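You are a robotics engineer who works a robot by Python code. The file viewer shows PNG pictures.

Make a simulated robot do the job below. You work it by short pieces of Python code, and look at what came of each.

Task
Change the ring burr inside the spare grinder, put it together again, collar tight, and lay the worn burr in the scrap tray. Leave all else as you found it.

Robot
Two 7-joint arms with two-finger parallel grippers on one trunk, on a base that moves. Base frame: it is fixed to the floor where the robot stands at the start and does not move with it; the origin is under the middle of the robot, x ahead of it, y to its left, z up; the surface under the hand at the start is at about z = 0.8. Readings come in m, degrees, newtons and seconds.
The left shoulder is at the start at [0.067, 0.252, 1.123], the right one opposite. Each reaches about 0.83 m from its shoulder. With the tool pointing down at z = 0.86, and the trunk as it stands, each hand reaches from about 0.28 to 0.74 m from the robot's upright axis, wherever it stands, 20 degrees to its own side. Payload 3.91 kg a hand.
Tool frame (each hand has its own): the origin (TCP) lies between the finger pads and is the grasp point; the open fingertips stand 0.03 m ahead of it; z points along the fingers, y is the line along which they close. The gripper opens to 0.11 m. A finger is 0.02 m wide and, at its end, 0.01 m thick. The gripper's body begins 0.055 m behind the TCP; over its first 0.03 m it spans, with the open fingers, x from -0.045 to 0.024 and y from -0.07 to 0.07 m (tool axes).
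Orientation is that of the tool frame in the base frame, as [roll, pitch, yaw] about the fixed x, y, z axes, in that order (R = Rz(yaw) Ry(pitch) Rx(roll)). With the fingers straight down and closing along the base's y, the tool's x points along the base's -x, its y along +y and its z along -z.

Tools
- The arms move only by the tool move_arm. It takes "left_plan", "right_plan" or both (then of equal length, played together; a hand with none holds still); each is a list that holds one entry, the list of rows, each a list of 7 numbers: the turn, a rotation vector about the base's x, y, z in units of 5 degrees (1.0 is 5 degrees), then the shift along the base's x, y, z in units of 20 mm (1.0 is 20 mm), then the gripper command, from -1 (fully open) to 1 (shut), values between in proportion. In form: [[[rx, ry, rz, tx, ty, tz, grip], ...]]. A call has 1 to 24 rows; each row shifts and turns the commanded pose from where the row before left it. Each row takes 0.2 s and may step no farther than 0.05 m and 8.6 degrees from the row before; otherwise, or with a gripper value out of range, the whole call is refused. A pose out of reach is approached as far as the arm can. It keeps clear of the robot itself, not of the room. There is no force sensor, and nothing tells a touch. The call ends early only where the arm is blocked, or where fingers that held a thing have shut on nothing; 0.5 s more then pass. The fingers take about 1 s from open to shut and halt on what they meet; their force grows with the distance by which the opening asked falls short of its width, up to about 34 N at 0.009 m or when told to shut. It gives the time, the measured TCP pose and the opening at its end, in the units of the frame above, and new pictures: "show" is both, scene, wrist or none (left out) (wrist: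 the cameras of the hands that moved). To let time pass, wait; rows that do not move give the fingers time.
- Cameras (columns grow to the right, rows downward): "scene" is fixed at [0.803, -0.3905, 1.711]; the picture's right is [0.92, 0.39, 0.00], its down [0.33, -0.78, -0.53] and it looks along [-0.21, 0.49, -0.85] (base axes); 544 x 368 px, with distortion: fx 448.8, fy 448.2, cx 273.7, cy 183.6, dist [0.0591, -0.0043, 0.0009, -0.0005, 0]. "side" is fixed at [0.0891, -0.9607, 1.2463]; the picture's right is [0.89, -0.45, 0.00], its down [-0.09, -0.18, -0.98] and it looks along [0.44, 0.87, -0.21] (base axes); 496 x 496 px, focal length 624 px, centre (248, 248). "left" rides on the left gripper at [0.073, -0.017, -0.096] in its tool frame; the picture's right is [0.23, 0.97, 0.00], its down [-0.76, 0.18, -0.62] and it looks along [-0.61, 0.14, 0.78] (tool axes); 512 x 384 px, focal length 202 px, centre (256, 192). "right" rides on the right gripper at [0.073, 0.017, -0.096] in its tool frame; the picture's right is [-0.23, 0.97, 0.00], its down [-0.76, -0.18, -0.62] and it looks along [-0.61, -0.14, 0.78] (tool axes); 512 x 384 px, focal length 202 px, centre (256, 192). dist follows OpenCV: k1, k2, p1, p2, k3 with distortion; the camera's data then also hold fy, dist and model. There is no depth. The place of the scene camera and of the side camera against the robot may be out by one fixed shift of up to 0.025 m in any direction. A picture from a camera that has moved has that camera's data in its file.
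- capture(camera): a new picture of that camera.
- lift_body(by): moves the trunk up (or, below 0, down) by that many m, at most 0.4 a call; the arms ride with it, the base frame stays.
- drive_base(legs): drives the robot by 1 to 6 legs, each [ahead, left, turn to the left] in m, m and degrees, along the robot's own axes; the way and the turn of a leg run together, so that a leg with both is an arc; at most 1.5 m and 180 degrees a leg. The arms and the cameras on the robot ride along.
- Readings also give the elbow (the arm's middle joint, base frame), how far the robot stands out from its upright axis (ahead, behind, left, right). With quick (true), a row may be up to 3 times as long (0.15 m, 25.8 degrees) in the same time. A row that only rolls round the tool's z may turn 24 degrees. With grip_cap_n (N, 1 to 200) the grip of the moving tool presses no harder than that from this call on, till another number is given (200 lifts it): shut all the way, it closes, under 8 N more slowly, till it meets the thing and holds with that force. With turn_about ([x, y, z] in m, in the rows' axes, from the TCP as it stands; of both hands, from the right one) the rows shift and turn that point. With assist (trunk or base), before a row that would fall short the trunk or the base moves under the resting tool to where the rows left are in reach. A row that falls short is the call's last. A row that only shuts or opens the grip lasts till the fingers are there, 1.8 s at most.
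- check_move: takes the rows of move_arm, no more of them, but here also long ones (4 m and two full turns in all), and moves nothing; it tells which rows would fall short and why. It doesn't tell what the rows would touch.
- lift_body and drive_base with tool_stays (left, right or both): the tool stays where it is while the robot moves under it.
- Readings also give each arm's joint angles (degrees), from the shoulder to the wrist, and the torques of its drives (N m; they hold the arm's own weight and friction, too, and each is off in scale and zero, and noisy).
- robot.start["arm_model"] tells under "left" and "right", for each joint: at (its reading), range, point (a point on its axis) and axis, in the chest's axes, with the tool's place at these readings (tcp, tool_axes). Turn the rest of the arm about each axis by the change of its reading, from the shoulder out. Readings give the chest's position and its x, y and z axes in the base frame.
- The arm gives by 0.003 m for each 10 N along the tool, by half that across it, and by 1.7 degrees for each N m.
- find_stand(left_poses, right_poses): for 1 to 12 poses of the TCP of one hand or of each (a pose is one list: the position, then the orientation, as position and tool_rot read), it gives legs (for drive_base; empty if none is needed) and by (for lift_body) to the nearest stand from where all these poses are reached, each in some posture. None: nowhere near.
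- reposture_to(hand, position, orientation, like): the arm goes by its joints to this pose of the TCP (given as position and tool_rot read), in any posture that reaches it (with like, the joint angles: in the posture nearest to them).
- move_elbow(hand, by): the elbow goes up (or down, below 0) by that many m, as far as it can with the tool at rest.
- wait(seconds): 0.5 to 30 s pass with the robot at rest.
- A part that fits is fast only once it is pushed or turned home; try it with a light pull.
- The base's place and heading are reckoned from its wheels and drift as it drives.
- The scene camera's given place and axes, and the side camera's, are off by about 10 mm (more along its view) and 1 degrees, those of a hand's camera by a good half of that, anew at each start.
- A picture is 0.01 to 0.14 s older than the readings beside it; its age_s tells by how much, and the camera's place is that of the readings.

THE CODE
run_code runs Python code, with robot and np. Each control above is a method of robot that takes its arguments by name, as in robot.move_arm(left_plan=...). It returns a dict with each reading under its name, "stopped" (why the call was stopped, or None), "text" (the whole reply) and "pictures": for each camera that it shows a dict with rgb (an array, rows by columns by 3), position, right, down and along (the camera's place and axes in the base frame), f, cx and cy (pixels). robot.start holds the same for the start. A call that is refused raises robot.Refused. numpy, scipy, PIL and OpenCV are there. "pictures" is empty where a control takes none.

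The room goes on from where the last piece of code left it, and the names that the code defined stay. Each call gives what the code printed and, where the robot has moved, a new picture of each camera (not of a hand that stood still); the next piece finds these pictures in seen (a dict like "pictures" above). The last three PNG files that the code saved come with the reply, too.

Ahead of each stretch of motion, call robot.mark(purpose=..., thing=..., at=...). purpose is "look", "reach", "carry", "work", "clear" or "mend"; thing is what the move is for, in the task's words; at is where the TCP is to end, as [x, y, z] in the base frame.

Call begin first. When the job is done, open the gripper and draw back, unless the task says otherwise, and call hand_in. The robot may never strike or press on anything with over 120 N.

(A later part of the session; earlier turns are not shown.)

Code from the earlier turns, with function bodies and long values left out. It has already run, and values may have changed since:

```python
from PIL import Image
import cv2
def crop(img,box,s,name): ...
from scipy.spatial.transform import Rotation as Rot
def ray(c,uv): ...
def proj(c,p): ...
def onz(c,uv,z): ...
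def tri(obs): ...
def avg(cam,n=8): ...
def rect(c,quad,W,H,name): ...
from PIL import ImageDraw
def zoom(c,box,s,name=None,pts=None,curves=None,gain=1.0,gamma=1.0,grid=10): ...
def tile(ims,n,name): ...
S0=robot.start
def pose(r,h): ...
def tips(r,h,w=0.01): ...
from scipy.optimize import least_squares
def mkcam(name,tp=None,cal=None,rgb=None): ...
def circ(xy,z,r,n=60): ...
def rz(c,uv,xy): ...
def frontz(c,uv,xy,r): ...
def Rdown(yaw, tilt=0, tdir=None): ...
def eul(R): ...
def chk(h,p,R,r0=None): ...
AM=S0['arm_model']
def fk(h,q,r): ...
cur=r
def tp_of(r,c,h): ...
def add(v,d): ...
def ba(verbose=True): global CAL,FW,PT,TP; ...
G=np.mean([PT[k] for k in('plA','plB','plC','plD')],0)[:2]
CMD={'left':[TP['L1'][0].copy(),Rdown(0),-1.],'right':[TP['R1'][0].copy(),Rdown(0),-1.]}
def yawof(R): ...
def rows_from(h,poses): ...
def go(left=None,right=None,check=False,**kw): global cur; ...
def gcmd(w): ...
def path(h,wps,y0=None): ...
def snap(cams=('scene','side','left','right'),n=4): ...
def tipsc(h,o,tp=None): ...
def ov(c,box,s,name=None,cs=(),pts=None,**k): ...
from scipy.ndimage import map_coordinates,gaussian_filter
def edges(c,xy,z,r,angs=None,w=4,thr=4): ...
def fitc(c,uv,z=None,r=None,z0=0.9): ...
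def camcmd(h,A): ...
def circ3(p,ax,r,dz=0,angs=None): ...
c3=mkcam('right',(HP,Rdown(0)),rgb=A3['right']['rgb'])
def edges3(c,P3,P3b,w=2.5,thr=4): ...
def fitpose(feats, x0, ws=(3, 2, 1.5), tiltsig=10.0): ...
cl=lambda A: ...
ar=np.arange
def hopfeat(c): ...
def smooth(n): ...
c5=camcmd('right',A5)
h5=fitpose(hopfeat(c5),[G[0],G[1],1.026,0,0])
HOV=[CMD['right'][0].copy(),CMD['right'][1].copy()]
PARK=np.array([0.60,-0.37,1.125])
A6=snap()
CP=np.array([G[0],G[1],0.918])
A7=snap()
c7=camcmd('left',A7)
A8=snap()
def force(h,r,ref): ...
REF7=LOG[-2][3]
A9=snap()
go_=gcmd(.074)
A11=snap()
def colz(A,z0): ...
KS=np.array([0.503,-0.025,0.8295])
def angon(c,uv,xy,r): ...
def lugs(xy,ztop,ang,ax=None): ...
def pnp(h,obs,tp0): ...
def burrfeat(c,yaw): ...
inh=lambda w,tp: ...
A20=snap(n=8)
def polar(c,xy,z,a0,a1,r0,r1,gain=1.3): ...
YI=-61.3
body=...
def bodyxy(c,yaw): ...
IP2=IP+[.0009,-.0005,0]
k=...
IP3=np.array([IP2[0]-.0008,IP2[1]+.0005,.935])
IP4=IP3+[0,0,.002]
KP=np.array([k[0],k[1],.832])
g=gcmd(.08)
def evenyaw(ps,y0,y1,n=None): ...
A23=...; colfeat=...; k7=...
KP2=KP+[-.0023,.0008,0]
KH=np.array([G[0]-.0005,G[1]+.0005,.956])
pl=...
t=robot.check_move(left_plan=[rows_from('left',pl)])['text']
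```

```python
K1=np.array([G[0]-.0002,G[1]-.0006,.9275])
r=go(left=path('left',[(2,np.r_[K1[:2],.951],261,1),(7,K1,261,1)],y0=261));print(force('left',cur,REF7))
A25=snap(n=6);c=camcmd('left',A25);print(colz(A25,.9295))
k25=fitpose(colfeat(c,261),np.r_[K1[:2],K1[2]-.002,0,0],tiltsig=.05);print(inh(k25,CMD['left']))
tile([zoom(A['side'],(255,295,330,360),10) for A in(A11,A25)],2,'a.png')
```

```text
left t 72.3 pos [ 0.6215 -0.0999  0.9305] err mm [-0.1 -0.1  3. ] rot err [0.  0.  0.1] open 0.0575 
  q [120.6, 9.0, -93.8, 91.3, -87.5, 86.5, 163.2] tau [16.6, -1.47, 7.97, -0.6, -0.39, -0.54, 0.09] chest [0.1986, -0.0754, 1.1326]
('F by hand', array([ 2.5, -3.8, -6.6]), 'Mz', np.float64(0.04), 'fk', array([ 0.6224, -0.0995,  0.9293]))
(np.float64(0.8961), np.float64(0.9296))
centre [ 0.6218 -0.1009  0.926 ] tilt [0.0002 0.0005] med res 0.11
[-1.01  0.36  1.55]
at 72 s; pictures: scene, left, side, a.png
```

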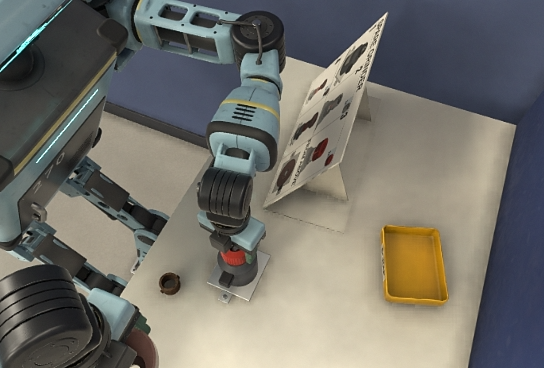

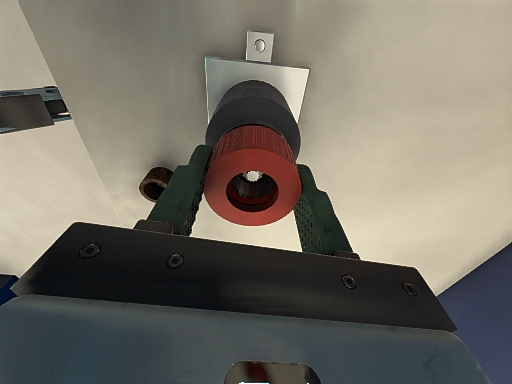

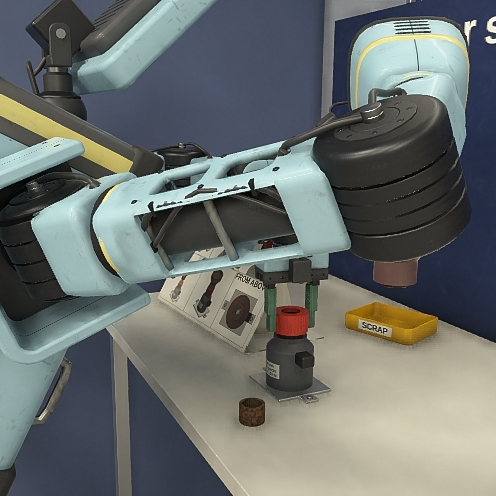

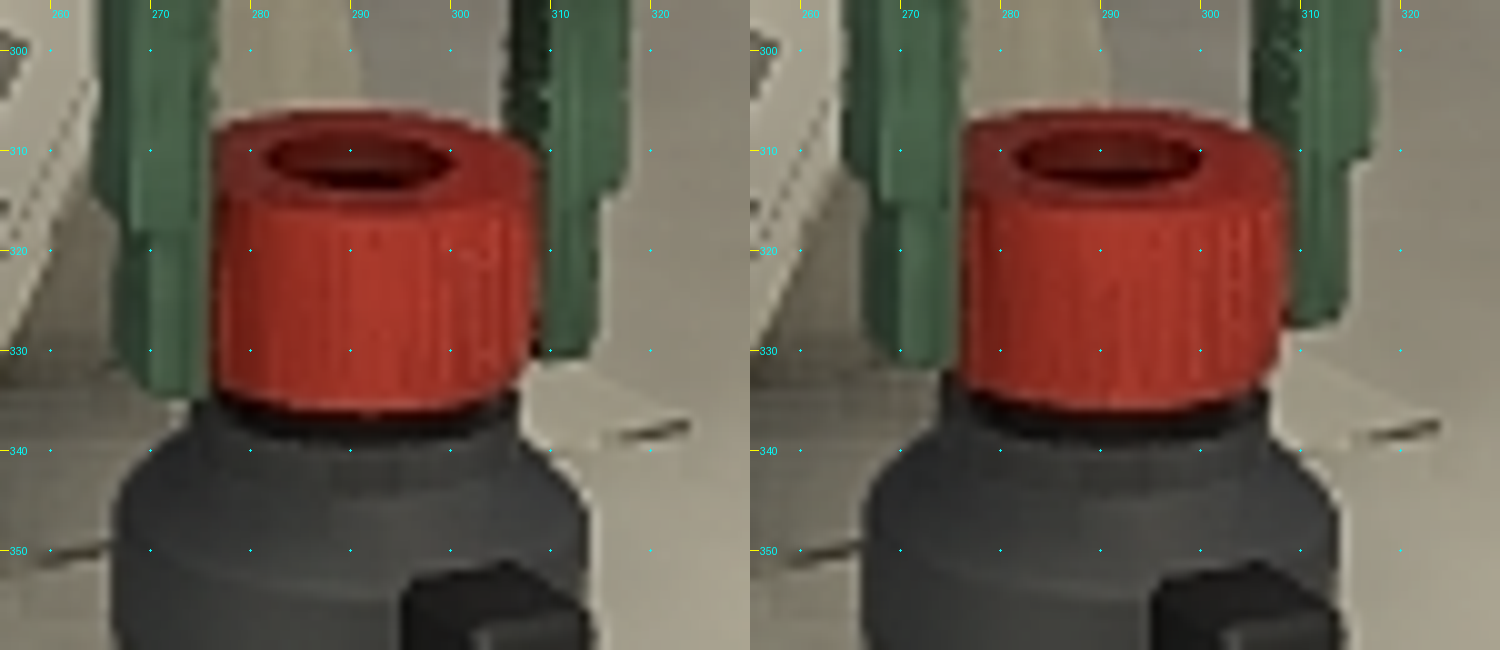

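```python
robot.mark(purpose="work",thing="collar: screw it tight",at=[float(G[0]),float(G[1]),0.92])
ys=np.r_[253,np.linspace(238,-58,15),-69]
r=go(left=[(np.r_[G,.9275-(261-y)/360*.003],Rdown(y),1.) for y in ys]);print(force('left',cur,REF7))
A26=snap(n=6);c=camcmd('left',A26);print(colz(A26,.927))
k26=fitpose(colfeat(c,-69),np.r_[G,.923,0,0],tiltsig=.05);print(inh(k26,CMD['left']))
tile([zoom(A['left'],(180,110,330,240),5) for A in(A25,A26)]+[zoom(A['side'],(255,295,330,360),10) for A in(A25,A26)],2,'a.png')
```

```text
left t 76.1 pos [ 0.6216 -0.0991  0.9269] err mm [-0.2  0.1  2.1] rot err [-0.1 -0.   0.6] open 0.0575 
  q [118.3, 9.1, -91.5, 91.5, -89.8, 88.5, -166.2] tau [15.27, -0.55, 7.01, 0.06, -0.23, -0.31, -0.08] chest [0.1987, -0.0758, 1.1326]
('F by hand', array([-0.8,  0.2, -7.7]), 'Mz', np.float64(-0.13), 'fk', array([ 0.6216, -0.0996,  0.9266]))
(np.float64(0.8935), np.float64(0.9268))
centre [ 0.6226 -0.1002  0.9229] tilt [-0.0023  0.0016] med res 0.29
[-1.25  0.38  1.8 ]
at 76 s; pictures: scene, left, side, a.png
```

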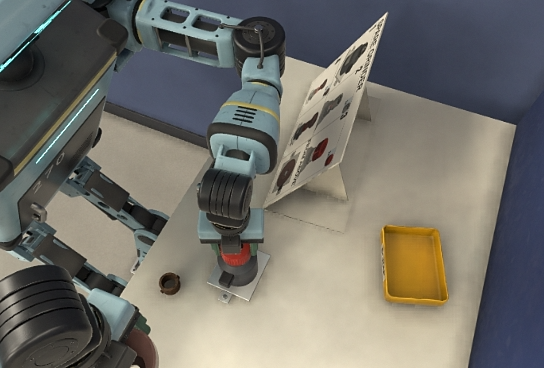

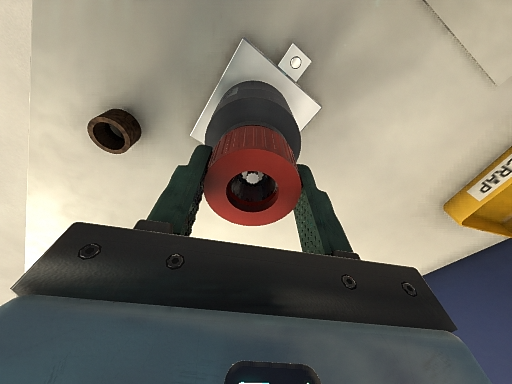

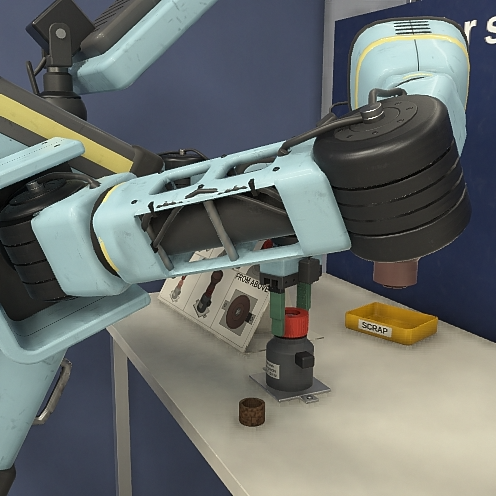

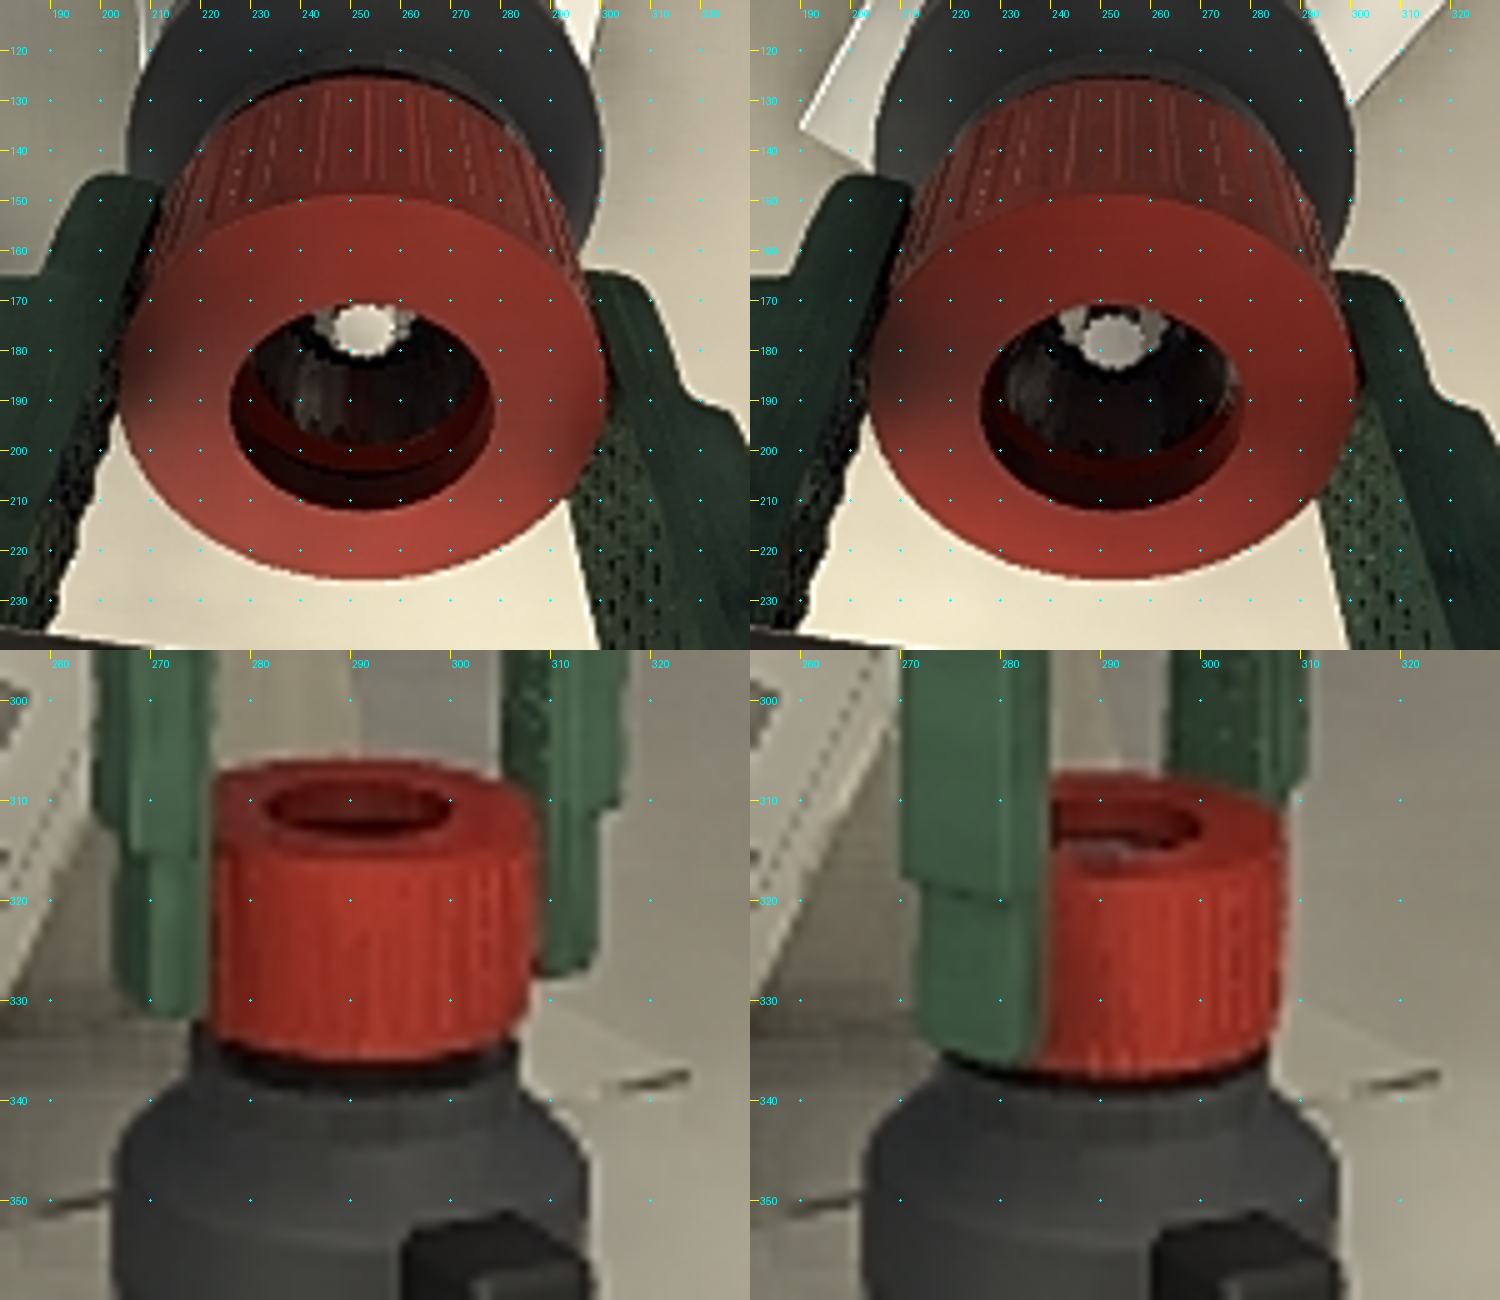

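```python
p=np.r_[G,.926]
ys=np.r_[-59,np.linspace(-40,252,14),263]
zs=np.linspace(.926,.9215,len(ys))
r=go(left=[(p,Rdown(-69),1.),(p,Rdown(-69),go_)]+[(np.r_[G,z],Rdown(y),go_) for y,z in zip(ys,zs)]+[(np.r_[G,.9215],Rdown(263),1.)]);print(force('left',cur,REF7))
A27=snap()
ys=np.r_[255,np.linspace(240,-58,15),-67]
r=go(left=[(np.r_[G,.921-(263-y)/360*.003],Rdown(y),1.) for y in ys]);print(force('left',cur,REF7))
A28=snap(n=6);print(colz(A28,.9245))
tile([zoom(A['left'],(180,110,330,240),5) for A in(A27,A28)]+[zoom(A['side'],(255,295,330,360),10) for A in(A7,A28)],2,'a.png')
```

```text
left t 81.1 pos [ 0.6212 -0.0993  0.9203] err mm [-0.6 -0.1 -1.2] rot err [0.  0.3 0.4] open 0.0579 
  q [119.3, 9.1, -93.7, 91.2, -88.5, 86.4, 165.3] tau [20.46, -0.03, 9.95, -1.24, -0.76, -0.61, 0.09] chest [0.1987, -0.0756, 1.1324]
('F by hand', array([ 3.5, -0.8,  1.8]), 'Mz', np.float64(0.04), 'fk', array([ 0.6223, -0.0989,  0.9207]))
left t 84.9 pos [ 0.6211 -0.0977  0.9182] err mm [-0.7  1.5 -0. ] rot err [-0.3  0.3 -0.1] open 0.0579 
  q [118.7, 9.2, -93.3, 91.4, -89.1, 86.6, -165.0] tau [18.65, -1.27, 8.61, -1.06, -0.78, -0.42, 0.02] chest [0.1994, -0.0759, 1.1314]
('F by hand', array([ 3.7, -3.7, -3.3]), 'Mz', np.float64(-0.03), 'fk', array([ 0.6217, -0.099 ,  0.9188]))
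(np.float64(0.8912), np.float64(0.9243))
at 85 s; pictures: scene, left, side, a.png
```

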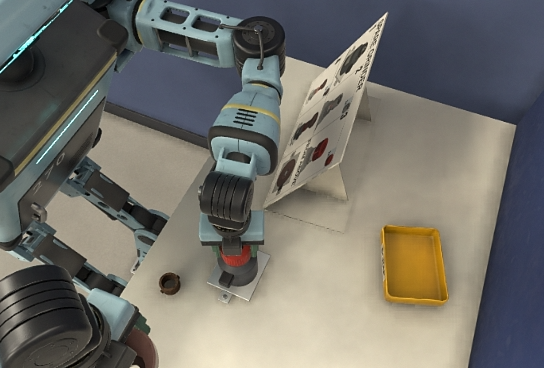

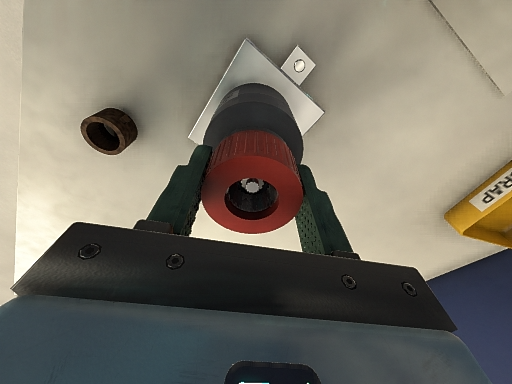

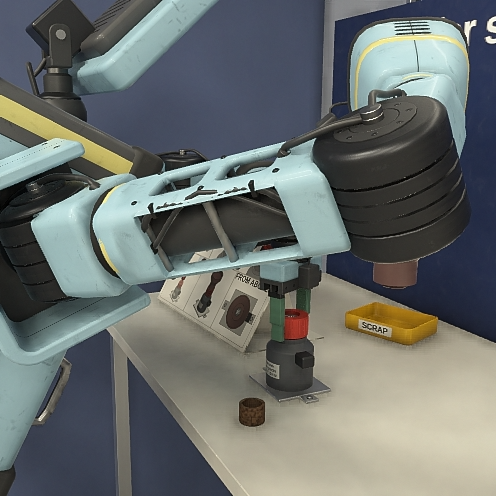

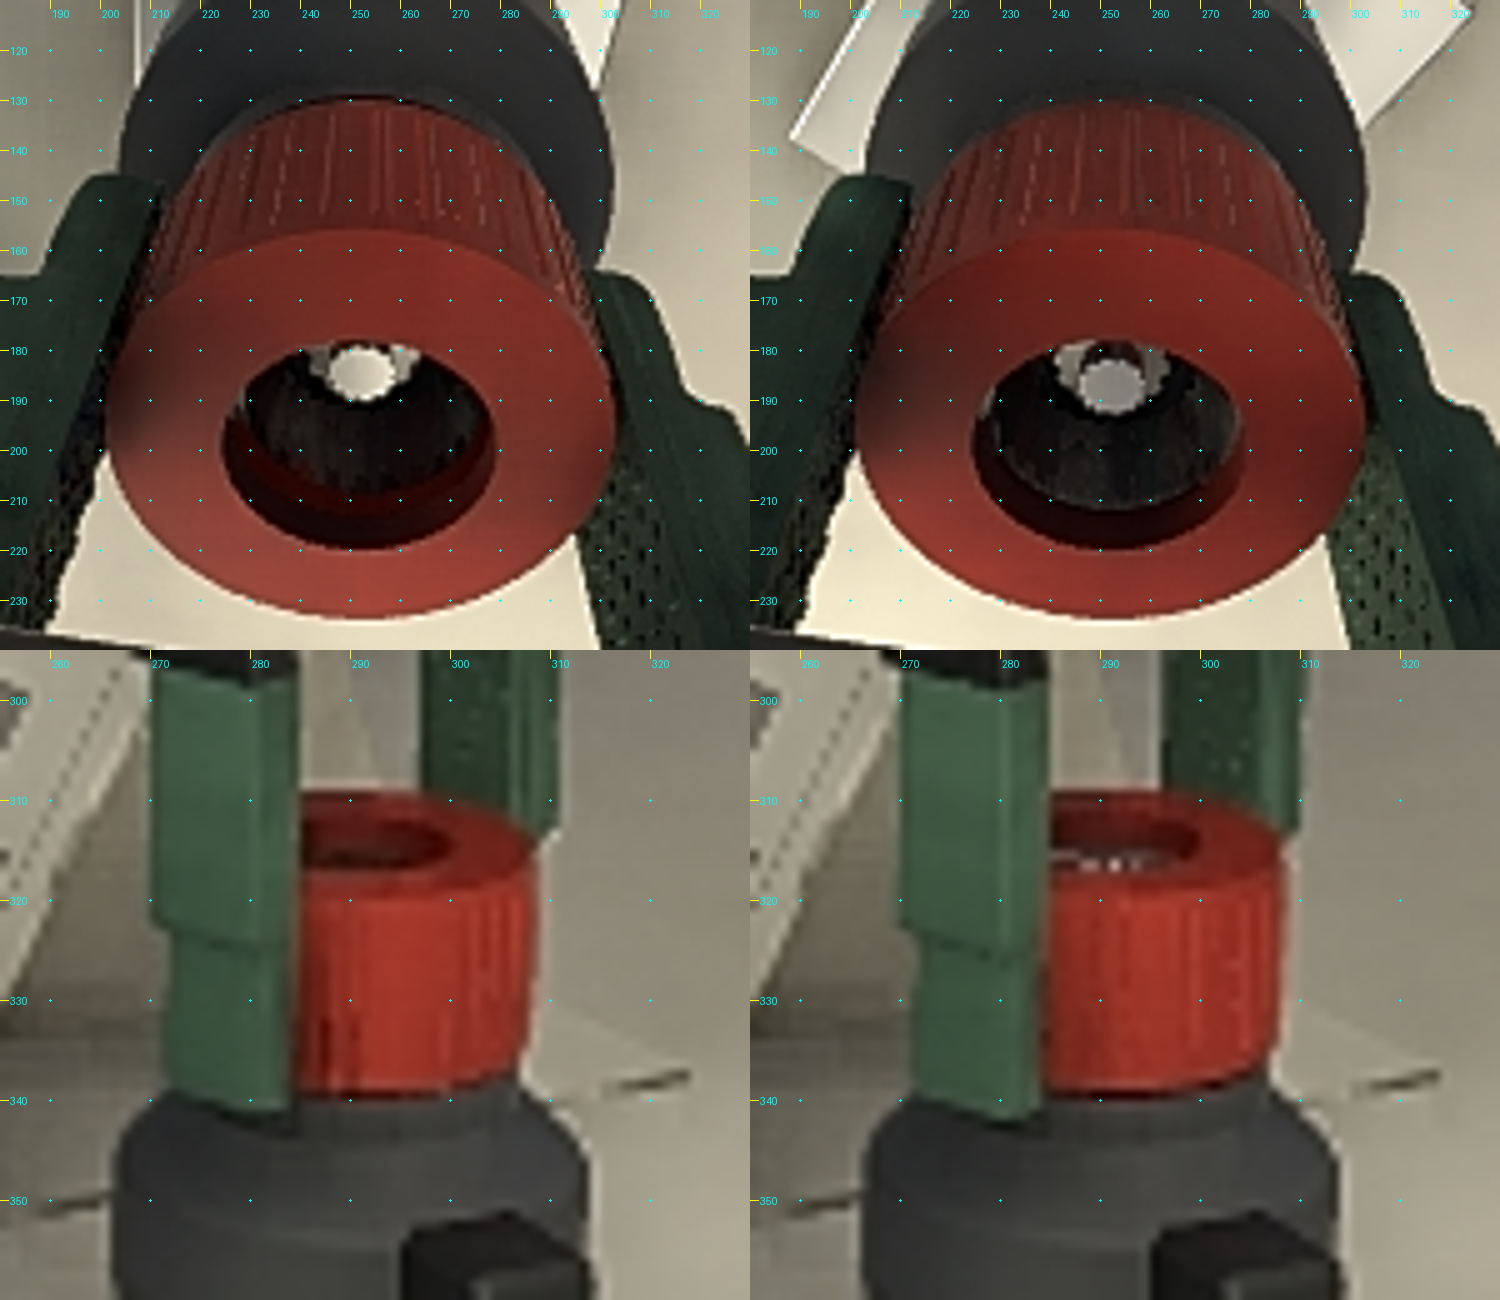

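```python
p=np.r_[G,.9187]
r=go(left=[(p,Rdown(-67),go_)]+[(p,Rdown(y),go_) for y in(-57,-38,-16,6,28,48,60)]+[(p,Rdown(60),1.)]);print(force('left',cur,REF7))
A29=snap();SN=[A29]
r=go(left=[(p-[0,0,.0004],Rdown(y),1.) for y in(53,41,29,20)]);y=20
for i in range(8):
    t7=cur['left_joint torques'][6];print('yaw',y,'tau7',t7)
    if abs(t7)>0.55: break
    r=go(left=[(p-[0,0,.0007],Rdown(v),1.) for v in(y-5,y-10)]);y-=10
A30=snap(n=6);print(colz(A30,.924))
tile([zoom(A['left'],(180,110,330,240),5) for A in(A29,A30)]+[zoom(A['side'],(255,295,330,360),10) for A in(A6,A30)],2,'a.png')
```

```text
left t 88.1 pos [ 0.6214 -0.0999  0.9176] err mm [-0.4 -0.7 -1.1] rot err [0.1 0.1 0. ] open 0.0567 
  q [118.4, 8.9, -93.2, 91.3, -89.5, 86.9, -37.8] tau [19.29, -0.53, 8.22, -0.35, -0.26, 0.05, 0.08] chest [0.2004, -0.0755, 1.1338]
('F by hand', array([ 0.4,  0.8, -0.6]), 'Mz', np.float64(0.03), 'fk', array([ 0.6209, -0.1001,  0.9173]))
left t 89.3 pos [ 0.6213 -0.0997  0.9173] err mm [-0.5 -0.5 -1. ] rot err [ 0.  -0.1  0. ] open 0.0567 
  q [118.1, 9.0, -92.8, 91.3, -90.0, 87.3, -77.8] tau [19.61, 0.78, 8.77, -0.48, -0.84, -0.03, 0.09] chest [0.2002, -0.0756, 1.1338]
yaw 20 tau7 0.09
left t 90.0 pos [ 0.6212 -0.0996  0.9172] err mm [-0.6 -0.4 -0.8] rot err [ 0.  0. -0.] open 0.0567 
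  q [118.0, 9.0, -92.7, 91.4, -90.1, 87.4, -87.7] tau [19.56, -0.34, 8.75, -0.41, -0.46, 0.15, 0.15] chest [0.2005, -0.0755, 1.1338]
yaw 10 tau7 0.15
left t 90.7 pos [ 0.6212 -0.0996  0.9171] err mm [-0.6 -0.4 -0.9] rot err [0.1 0.  0.3] open 0.0567 
  q [117.9, 9.0, -92.6, 91.4, -90.2, 87.4, -97.5] tau [18.91, 0.05, 9.41, -0.42, -0.35, -0.22, 0.0] chest [0.2005, -0.0755, 1.1338]
yaw 0 tau7 0.0
left t 91.6 pos [ 0.6212 -0.0995  0.9171] err mm [-0.6 -0.3 -0.9] rot err [ 0.1 -0.   0.9] open 0.0567 
  q [117.8, 9.0, -92.6, 91.4, -90.2, 87.5, -106.8] tau [18.89, -1.51, 9.23, -0.55, -0.47, -0.41, -0.41] chest [0.2004, -0.0754, 1.1338]
yaw -10 tau7 -0.41
left t 92.5 pos [ 0.6219 -0.0994  0.9183] err mm [ 0.1 -0.2  0.3] rot err [-0.   0.   2.1] open 0.057 
  q [117.7, 9.1, -92.4, 91.3, -90.3, 87.5, -115.8] tau [18.93, -1.54, 9.26, 0.39, -0.22, -0.01, -0.99] chest [0.2005, -0.0755, 1.1338]
yaw -20 tau7 -0.99
(np.float64(0.8908), np.float64(0.9234))
at 92 s; pictures: scene, left, side, a.png
```

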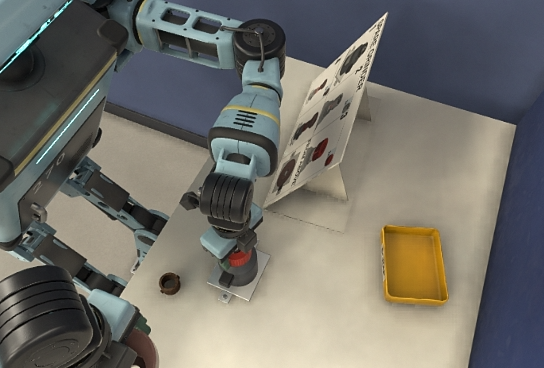

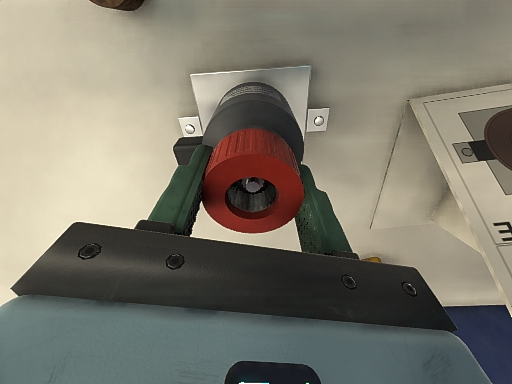

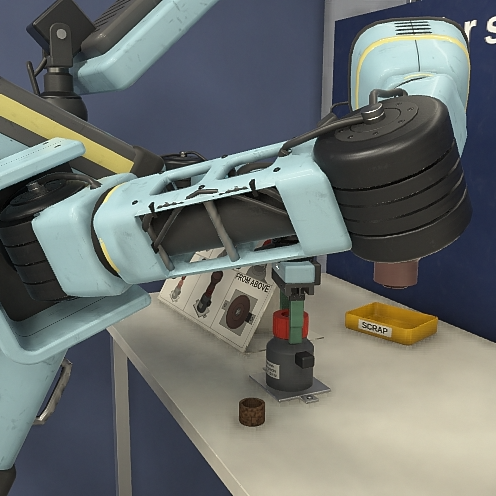

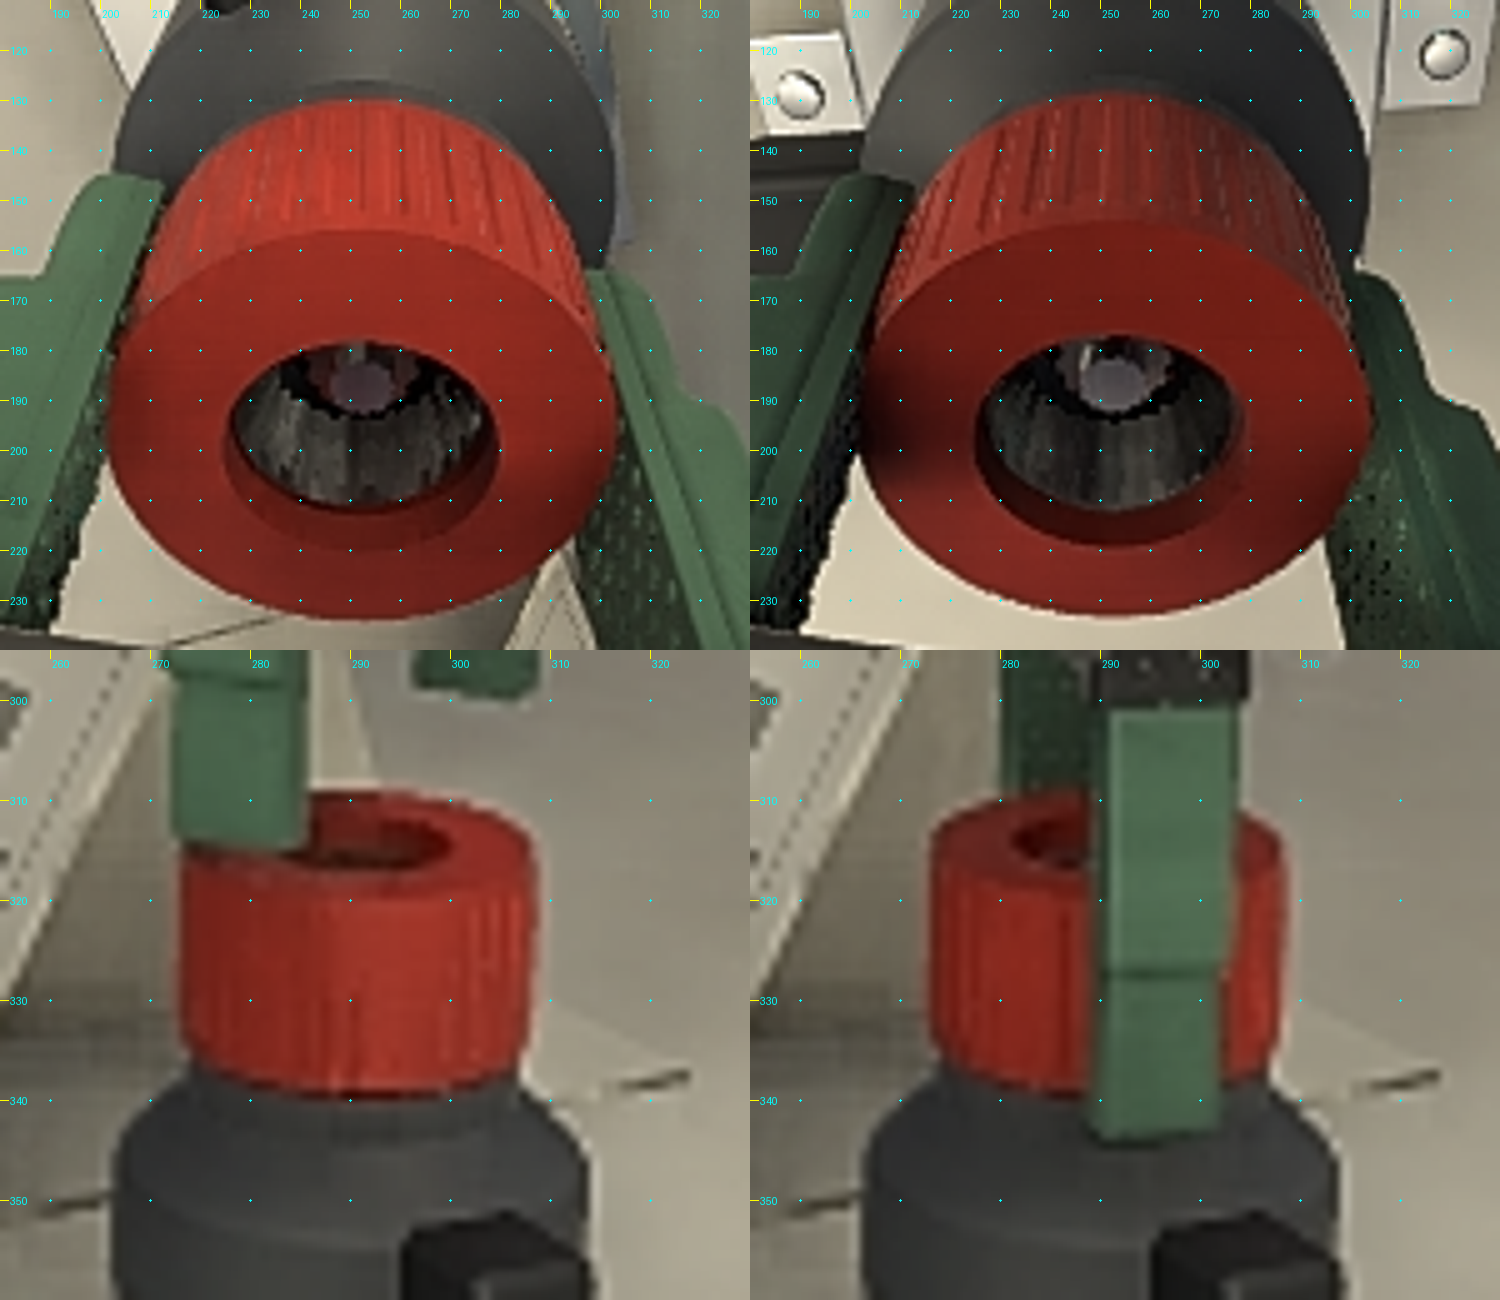

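```python
def unwrap(A,yaw):
    c=mkcam('left',(np.r_[G,.918],Rdown(yaw)),rgb=A['left']['rgb'])
    k=fitpose(colfeat(c,yaw),np.r_[G,.922,0,0],tiltsig=.05)
    a=np.radians(yaw+180+np.linspace(-60,60,1201));z=np.linspace(-.033,0,130)
    aa,zz=np.meshgrid(a,z);u=proj(c,np.stack([k[0]+.0293*np.cos(aa),k[1]+.0293*np.sin(aa),k[2]+zz],-1).reshape(-1,3)).reshape(*aa.shape,2)-.5
    o=cv2.remap(c['rgb'].astype(np.float32),u[...,0].astype(np.float32),u[...,1].astype(np.float32),cv2.INTER_CUBIC).mean(2)
    o=o/gaussian_filter(o,(10,80));im=Image.fromarray(np.clip(128+(o-1)*500,0,255).astype(np.uint8)).convert('RGB');d=ImageDraw.Draw(im)
    for t in range(-60,61,10): d.line([((t+60)*10,0),((t+60)*10,10)],fill=(0,255,255));d.text(((t+60)*10+2,2),str(t),fill=(255,255,0))
    return im
tile([unwrap(A7,-68),unwrap(A8,22),unwrap(A9,260),unwrap(A28,-67),unwrap(A29,60),unwrap(A30,-18)],1,'a.png')
```

```text
centre [ 0.6225 -0.0999  0.9214] tilt [-0.0019  0.0009] med res 0.18
centre [ 0.6224 -0.0985  0.9215] tilt [-0.0004 -0.001 ] med res 0.1
centre [ 0.622  -0.1002  0.9214] tilt [0.0004 0.0018] med res 0.19
centre [ 0.6227 -0.1005  0.9228] tilt [-0.0033  0.0026] med res 0.21
centre [ 0.6221 -0.0979  0.9233] tilt [-0.0015 -0.0034] med res 0.11
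centre [ 0.6224 -0.0991  0.9232] tilt [-0.0024 -0.0011] med res 0.13
at 92 s; pictures: a.png
```

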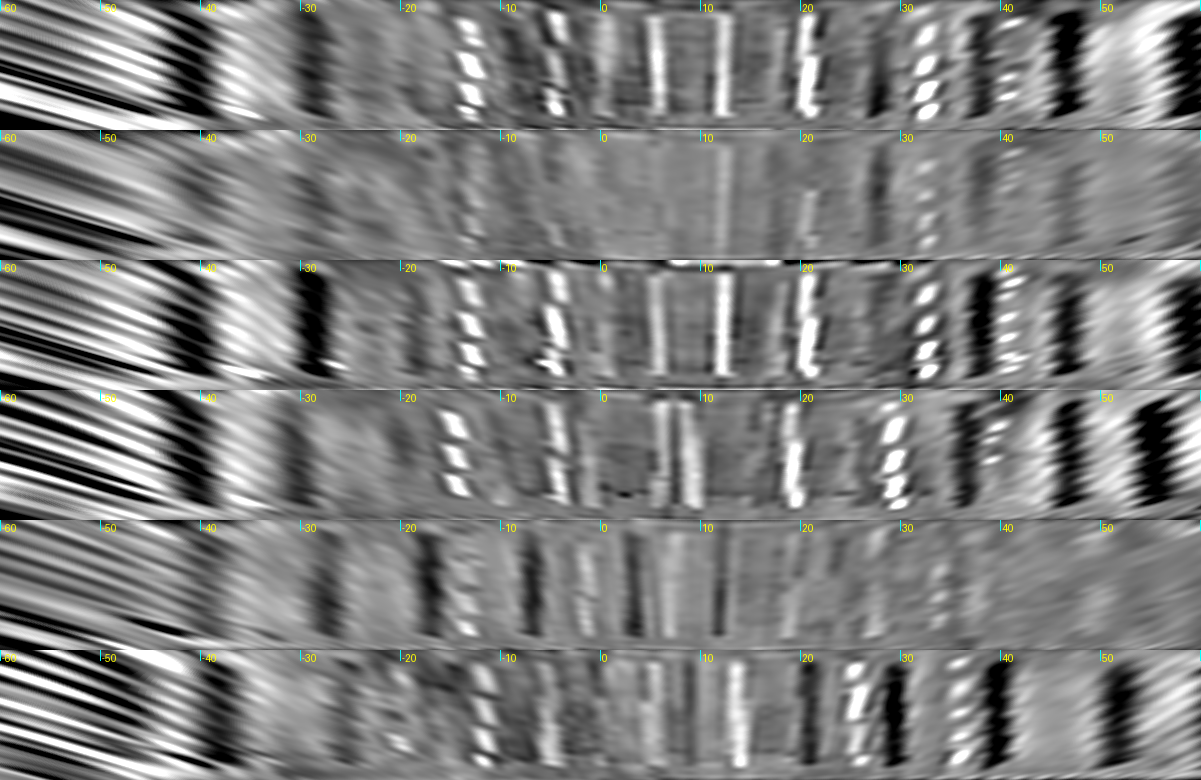

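```python
p=CMD['left'][0].copy()
r=go(left=[(p,Rdown(-22.5),1.),(p,Rdown(-25),1.)])
A31=snap(n=6)
tile([unwrap(A30,-18),unwrap(A31,-23)],1,'a.png')
tile([zoom(A['side'],(255,295,330,360),10) for A in(A30,A31)],2,'b.png')
```

```text
left t 93.3 pos [ 0.6215 -0.0993  0.9183] err mm [-0.3 -0.1  0.3] rot err [ 0.  -0.   2.9] open 0.057 
  q [118.5, 9.0, -93.4, 91.4, -89.5, 86.7, -120.0] tau [18.53, -2.51, 9.06, 1.18, -0.02, -0.32, -1.54] chest [0.2006, -0.0752, 1.1336]
centre [ 0.6224 -0.0991  0.9232] tilt [-0.0024 -0.0011] med res 0.13
centre [ 0.6226 -0.0992  0.9235] tilt [-0.0015 -0.0007] med res 0.18
at 93 s; pictures: scene, left, side, a.png, b.png
```

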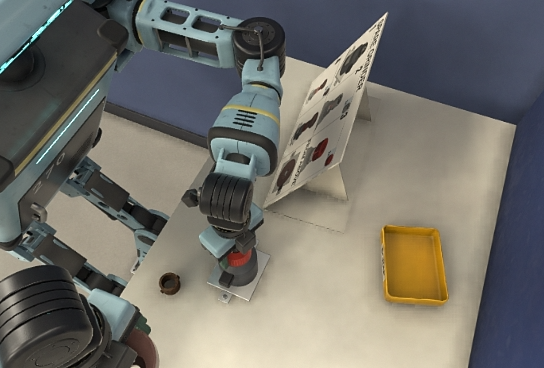

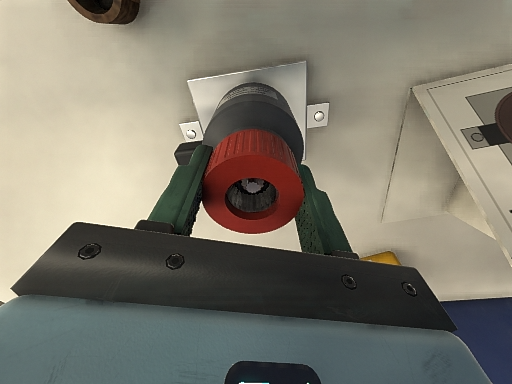

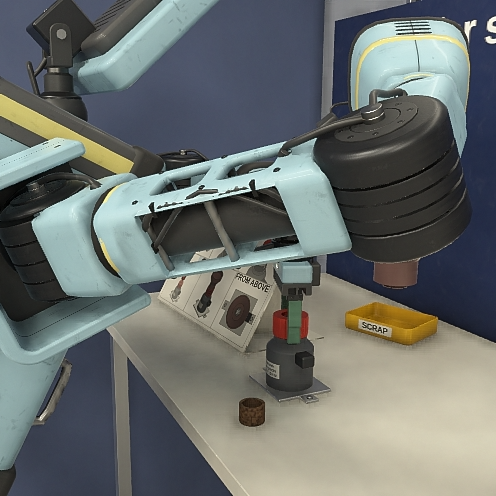

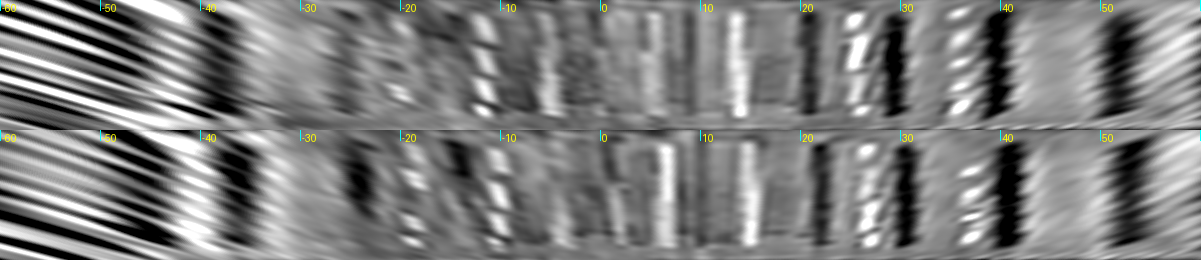

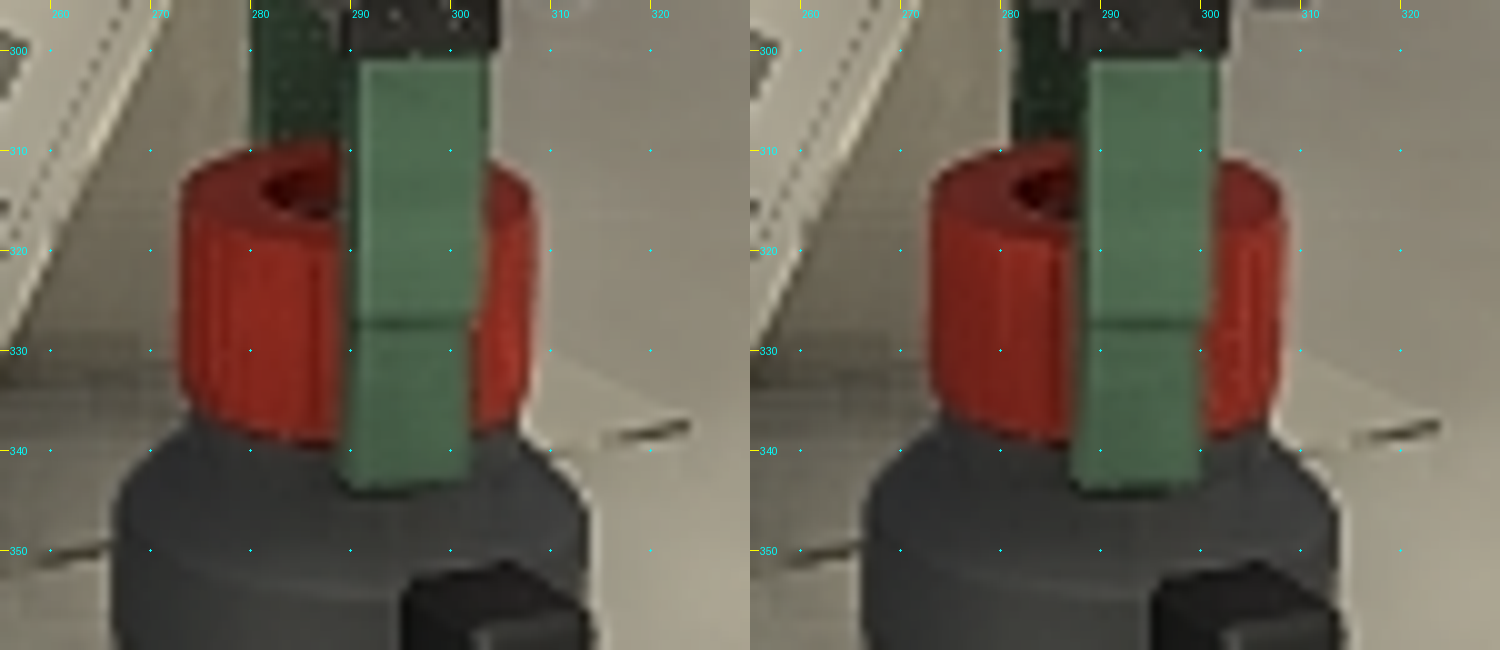

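```python
def ony(c,uv,y):
    o,d=ray(c,uv);return o+d*(y-o[1])/d[1]
si=A31['side']
for uv in[(71,368),(47,425),(15,475),(5,495),(65,355),(160,165),(100,130)]: print(uv,ony(si,uv,-.076),ony(si,uv,-.17),ony(si,uv,0.02))
def ik(h,p,R,r,q0):
    lo,hi=np.array(AM[h]['range']).T
    def res(q):
        a,b,_,_=fk(h,q,r);return np.r_[(a-p)*100,Rot.from_matrix(b@R.T).as_rotvec()*20,(q-q0)*.001]
    s=least_squares(res,np.clip(q0,lo+1,hi-1),bounds=(lo,hi));return s.x,np.linalg.norm(s.fun[:3])/100
def stand(x,y,th):
    Rz=Rot.from_euler('z',th,degrees=True).as_matrix()
    return {'chest position':np.r_[x,y,0]+Rz@[.05,0,1.133],'chest axes':(Rz@np.array(S0['chest axes']).T).T}
def segd(a,b,p):
    t=np.clip((p-a)@(b-a)/((b-a)@(b-a)),0,1);return np.linalg.norm(a+t*(b-a)-p)
TPos=np.array([.948,.022,.845])
for st in[(.30,-.076,0),(.34,-.076,0),(.30,-.076,20),(.27,-.076,25),(.25,-.076,30),(.28,-.11,30),(.28,-.15,35),(.24,-.076,35)]:
    for tilt in(0,):
        s=stand(*st);q,e=ik('right',TPos,Rdown(17,tilt),s,np.array([120,17,-92,90,-85,88,-100.]))
        _,_,pts,_=fk('right',q,s);hp=np.r_[G,1.0]
        print(st,tilt,'err',round(e,4),np.round(q),'elbow',pts[3],'d hopper',round(min(segd(pts[i],pts[i+1],hp) for i in range(1,5)),3),'d board',round(min(segd(pts[i],pts[i+1],np.array([.76,.057,1.065])) for i in range(1,5)),3))
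zoom(si,(0,60,260,496),3,'a.png',grid=20)
```

```text
(71, 368) [ 0.2666 -0.076   0.885 ] [ 0.2492 -0.17    0.9237] [0.2844 0.02   0.8456]
(47, 425) [ 0.2285 -0.076   0.8041] [ 0.2152 -0.17    0.8515] [0.242  0.02   0.7557]
(15, 475) [ 0.1803 -0.076   0.7373] [ 0.1722 -0.17    0.7919] [0.1886 0.02   0.6815]
(5, 495) [ 0.165  -0.076   0.7098] [ 0.1585 -0.17    0.7674] [0.1716 0.02   0.651 ]
(65, 355) [ 0.2592 -0.076   0.9063] [ 0.2426 -0.17    0.9427] [0.2761 0.02   0.8691]
(160, 165) [ 0.408  -0.076   1.1736] [ 0.3754 -0.17    1.1811] [0.4414 0.02   1.1659]
(100, 130) [ 0.3224 -0.076   1.2238] [ 0.299  -0.17    1.2259] [0.3464 0.02   1.2216]
(0.3, -0.076, 0) 0 err 0.0222 [ 109.  -23.  -90.   16.  -97.   77. -158.] elbow [ 0.6587 -0.1704  1.0774] d hopper 0.111 d board 0.143
(0.34, -0.076, 0) 0 err 0.0048 [ 109.  -23.  -90.   20.  -97.   82. -154.] elbow [ 0.6984 -0.1704  1.0757] d hopper 0.128 d board 0.154
(0.3, -0.076, 20) 0 err 0.0 [ 112.   15.  -96.   56.  -90.   80. -136.] elbow [ 0.7763 -0.2292  1.0868] d hopper 0.189 d board 0.183
(0.27, -0.076, 25) 0 err 0.0 [ 112.   21.  -96.   54.  -90.   80. -138.] elbow [ 0.7655 -0.2214  1.0873] d hopper 0.179 d board 0.18
(0.25, -0.076, 30) 0 err 0.0 [ 112.   28.  -96.   56.  -90.   80. -138.] elbow [ 0.7645 -0.2203  1.0889] d hopper 0.175 d board 0.179
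(0.28, -0.11, 30) 0 err 0.0 [ 112.   25.  -96.   60.  -90.   80. -132.] elbow [ 0.7923 -0.2389  1.0892] d hopper 0.201 d board 0.186
(0.28, -0.15, 35) 0 err 0.0 [ 112.   28.  -96.   60.  -90.   80. -130.] elbow [ 0.8045 -0.2458  1.0895] d hopper 0.215 d board 0.188
(0.24, -0.076, 35) 0 err 0.0 [ 112.   37.  -96.   62.  -90.   79. -137.] elbow [ 0.7721 -0.2252  1.0916] d hopper 0.175 d board 0.181
at 93 s; pictures: a.png
```

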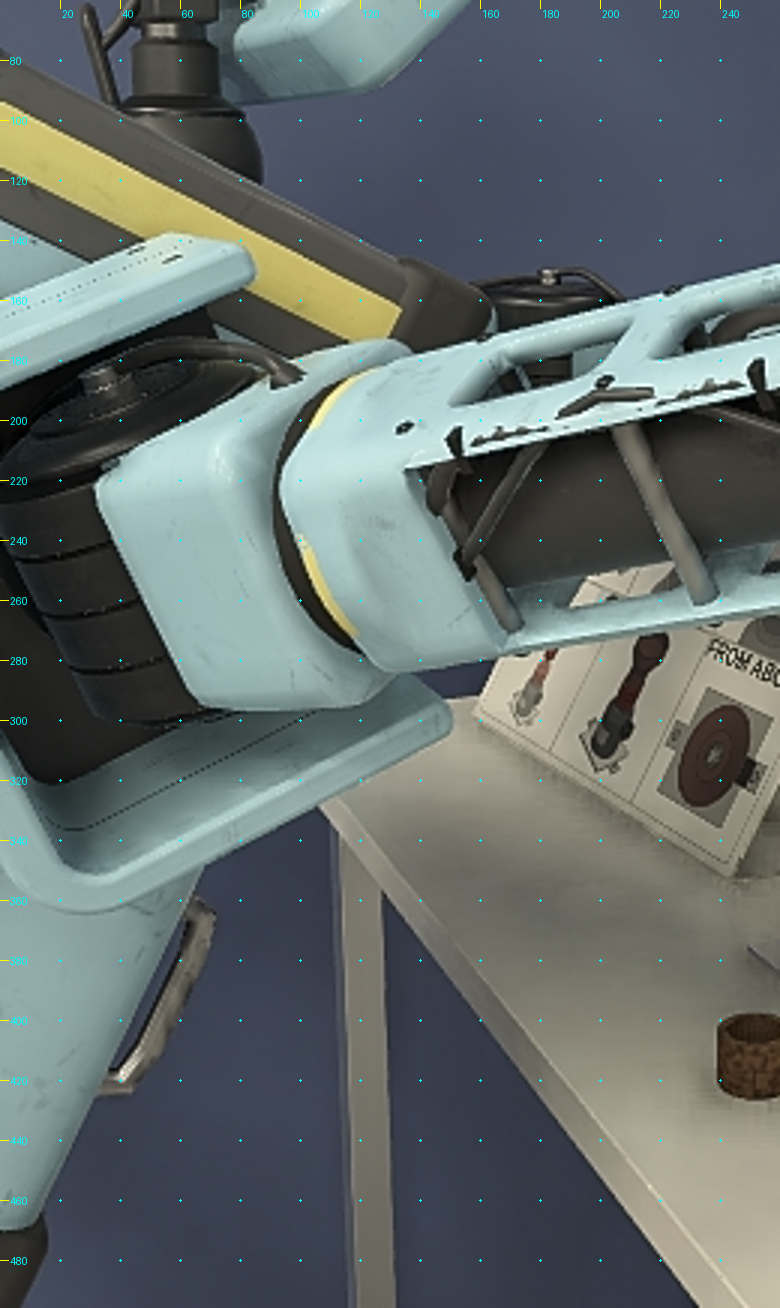

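```python
p=CMD['left'][0].copy()
LPK=np.array([0.585,0.085,1.12])
robot.mark(purpose="clear",thing="collar",at=LPK.tolist())
r=go(left=[(p,Rdown(-22.5),1.),(p,Rdown(-22.5),gcmd(.078))])
pl=path('left',[(4,p+[0,.002,.058],-20,gcmd(.08)),(12,LPK,0,gcmd(.08)),(17,LPK,0,gcmd(.08))])
H1=HOV[0]+[0,0,-.014]
pr=[(q,HOV[1],1.) for q,_,_ in path('right',[(4,PARK,0,1),(13,HOV[0]+[0,-.012,.018],0,1),(17,H1,0,1)])]
print(min(np.linalg.norm(a[0][:2]-b[0][:2]) for a,b in zip(pl,pr)))
t=robot.check_move(left_plan=[rows_from('left',pl)],right_plan=[rows_from('right',pr)])['text'];print(t)
A32=snap(('right',));c=camcmd('right',A32);h32=fitpose(hopfeat(c),h5+np.r_[PARK-HOV[0],0,0]);print(inh(h32,CMD['right']),inh(h5,HOV))
if 'every row' in t and np.abs(inh(h32,CMD['right'])-inh(h5,HOV)).max()<2:
    robot.mark(purpose="carry",thing="hopper: back onto the collar",at=(HOV[0]-[0,0,.028]).tolist())
    r=go(left=pl,right=pr)
    A33=snap(n=6);c=camcmd('right',A33);h33=fitpose(hopfeat(c),h5-[0,0,.014,0,0])
    k33=fitpose([(c,.0293,-.0335,ar(130,231,4))],np.r_[G,.924,0,0],tiltsig=.05)
    print((bodyxy(c,0)-G)*1000,(bodyxy(c3,0)-G)*1000,(bodyxy(c5,0)-G)*1000,sep='\n')
    cs=[circ(G,.938,.026),circ(G,.931,.015),circ(G,1.012,.0453),circ(G,.924,.0157)]
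    tile([ov(A33['side'],(255,245,335,345),9,None,cs),ov(camcmd('left',A33),(20,30,200,170),6,None,cs,np.array(list(PT.values())))],2,'a.png')
```

```text
left t 94.0 pos [ 0.622  -0.1005  0.9168] err mm [ 0.2 -1.3 -1.2] rot err [ 0.  -0.   0.4] open 0.0781 
  q [118.5, 9.0, -93.3, 91.4, -89.5, 86.7, -120.0] tau [18.18, -0.65, 9.07, -0.35, -0.08, -0.04, -0.05] chest [0.2005, -0.0755, 1.1336]
0.18702451233468342
every row is in reach
centre [ 0.6046 -0.37    1.1232] tilt [0.4949 0.2527] med res 0.17
[-4.52 -0.04  1.98] [-4.45 -0.07  1.98]
left t 97.9 pos [0.5821 0.0842 1.1204] err mm [-2.9 -0.8  0.4] rot err [0.1 0.3 0.1] open 0.0781 
  q [139.9, 38.4, -83.7, 108.7, -66.6, 103.0, -106.0] tau [15.21, -2.19, 7.99, -2.17, -0.05, 0.0, 0.01] chest [0.2005, -0.0754, 1.1336]
right t 97.9 pos [ 0.6183 -0.1005  1.0133] err mm [ 1.  -1.3 -0.6] rot err [0.2 0.  0.2] open 0.0899 
  q [129.7, 18.0, -90.1, 99.8, -81.1, 91.0, -98.1] tau [17.6, 0.57, 8.52, -2.32, -0.19, -0.13, -0.29] chest [0.2005, -0.0754, 1.1336]
centre [ 0.6219 -0.0993  1.0122] tilt [0.6062 0.1303] med res 0.2
centre [ 0.6215 -0.0988  0.9222] tilt [-0.  0.] med res 0.11
Traceback (most recent call last):
  File "code47", line 17, in <module>
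    print((bodyxy(c,0)-G)*1000,(bodyxy(c3,0)-G)*1000,(bodyxy(c5,0)-G)*1000,sep='\n')
                                                      ~~~~~~^^^^^^
  File "code35", line 9, in bodyxy
    s=least_squares(lambda x:np.r_[((proj(c,f(x,a))[i]-e)*n).sum(1),(x-G)/.01],x,loss='cauchy',f_scale=.3,x_scale=.01);x=s.x
  File "code35", line 9, in <lambda>
    s=least_squares(lambda x:np.r_[((proj(c,f(x,a))[i]-e)*n).sum(1),(x-G)/.01],x,loss='cauchy',f_scale=.3,x_scale=.01);x=s.x
                                     ~~~~~~~~~~~~~~~~~^~
ValueError: operands could not be broadcast together with shapes (0,2) (0,)
at 98 s; pictures: scene, right, left, side
```

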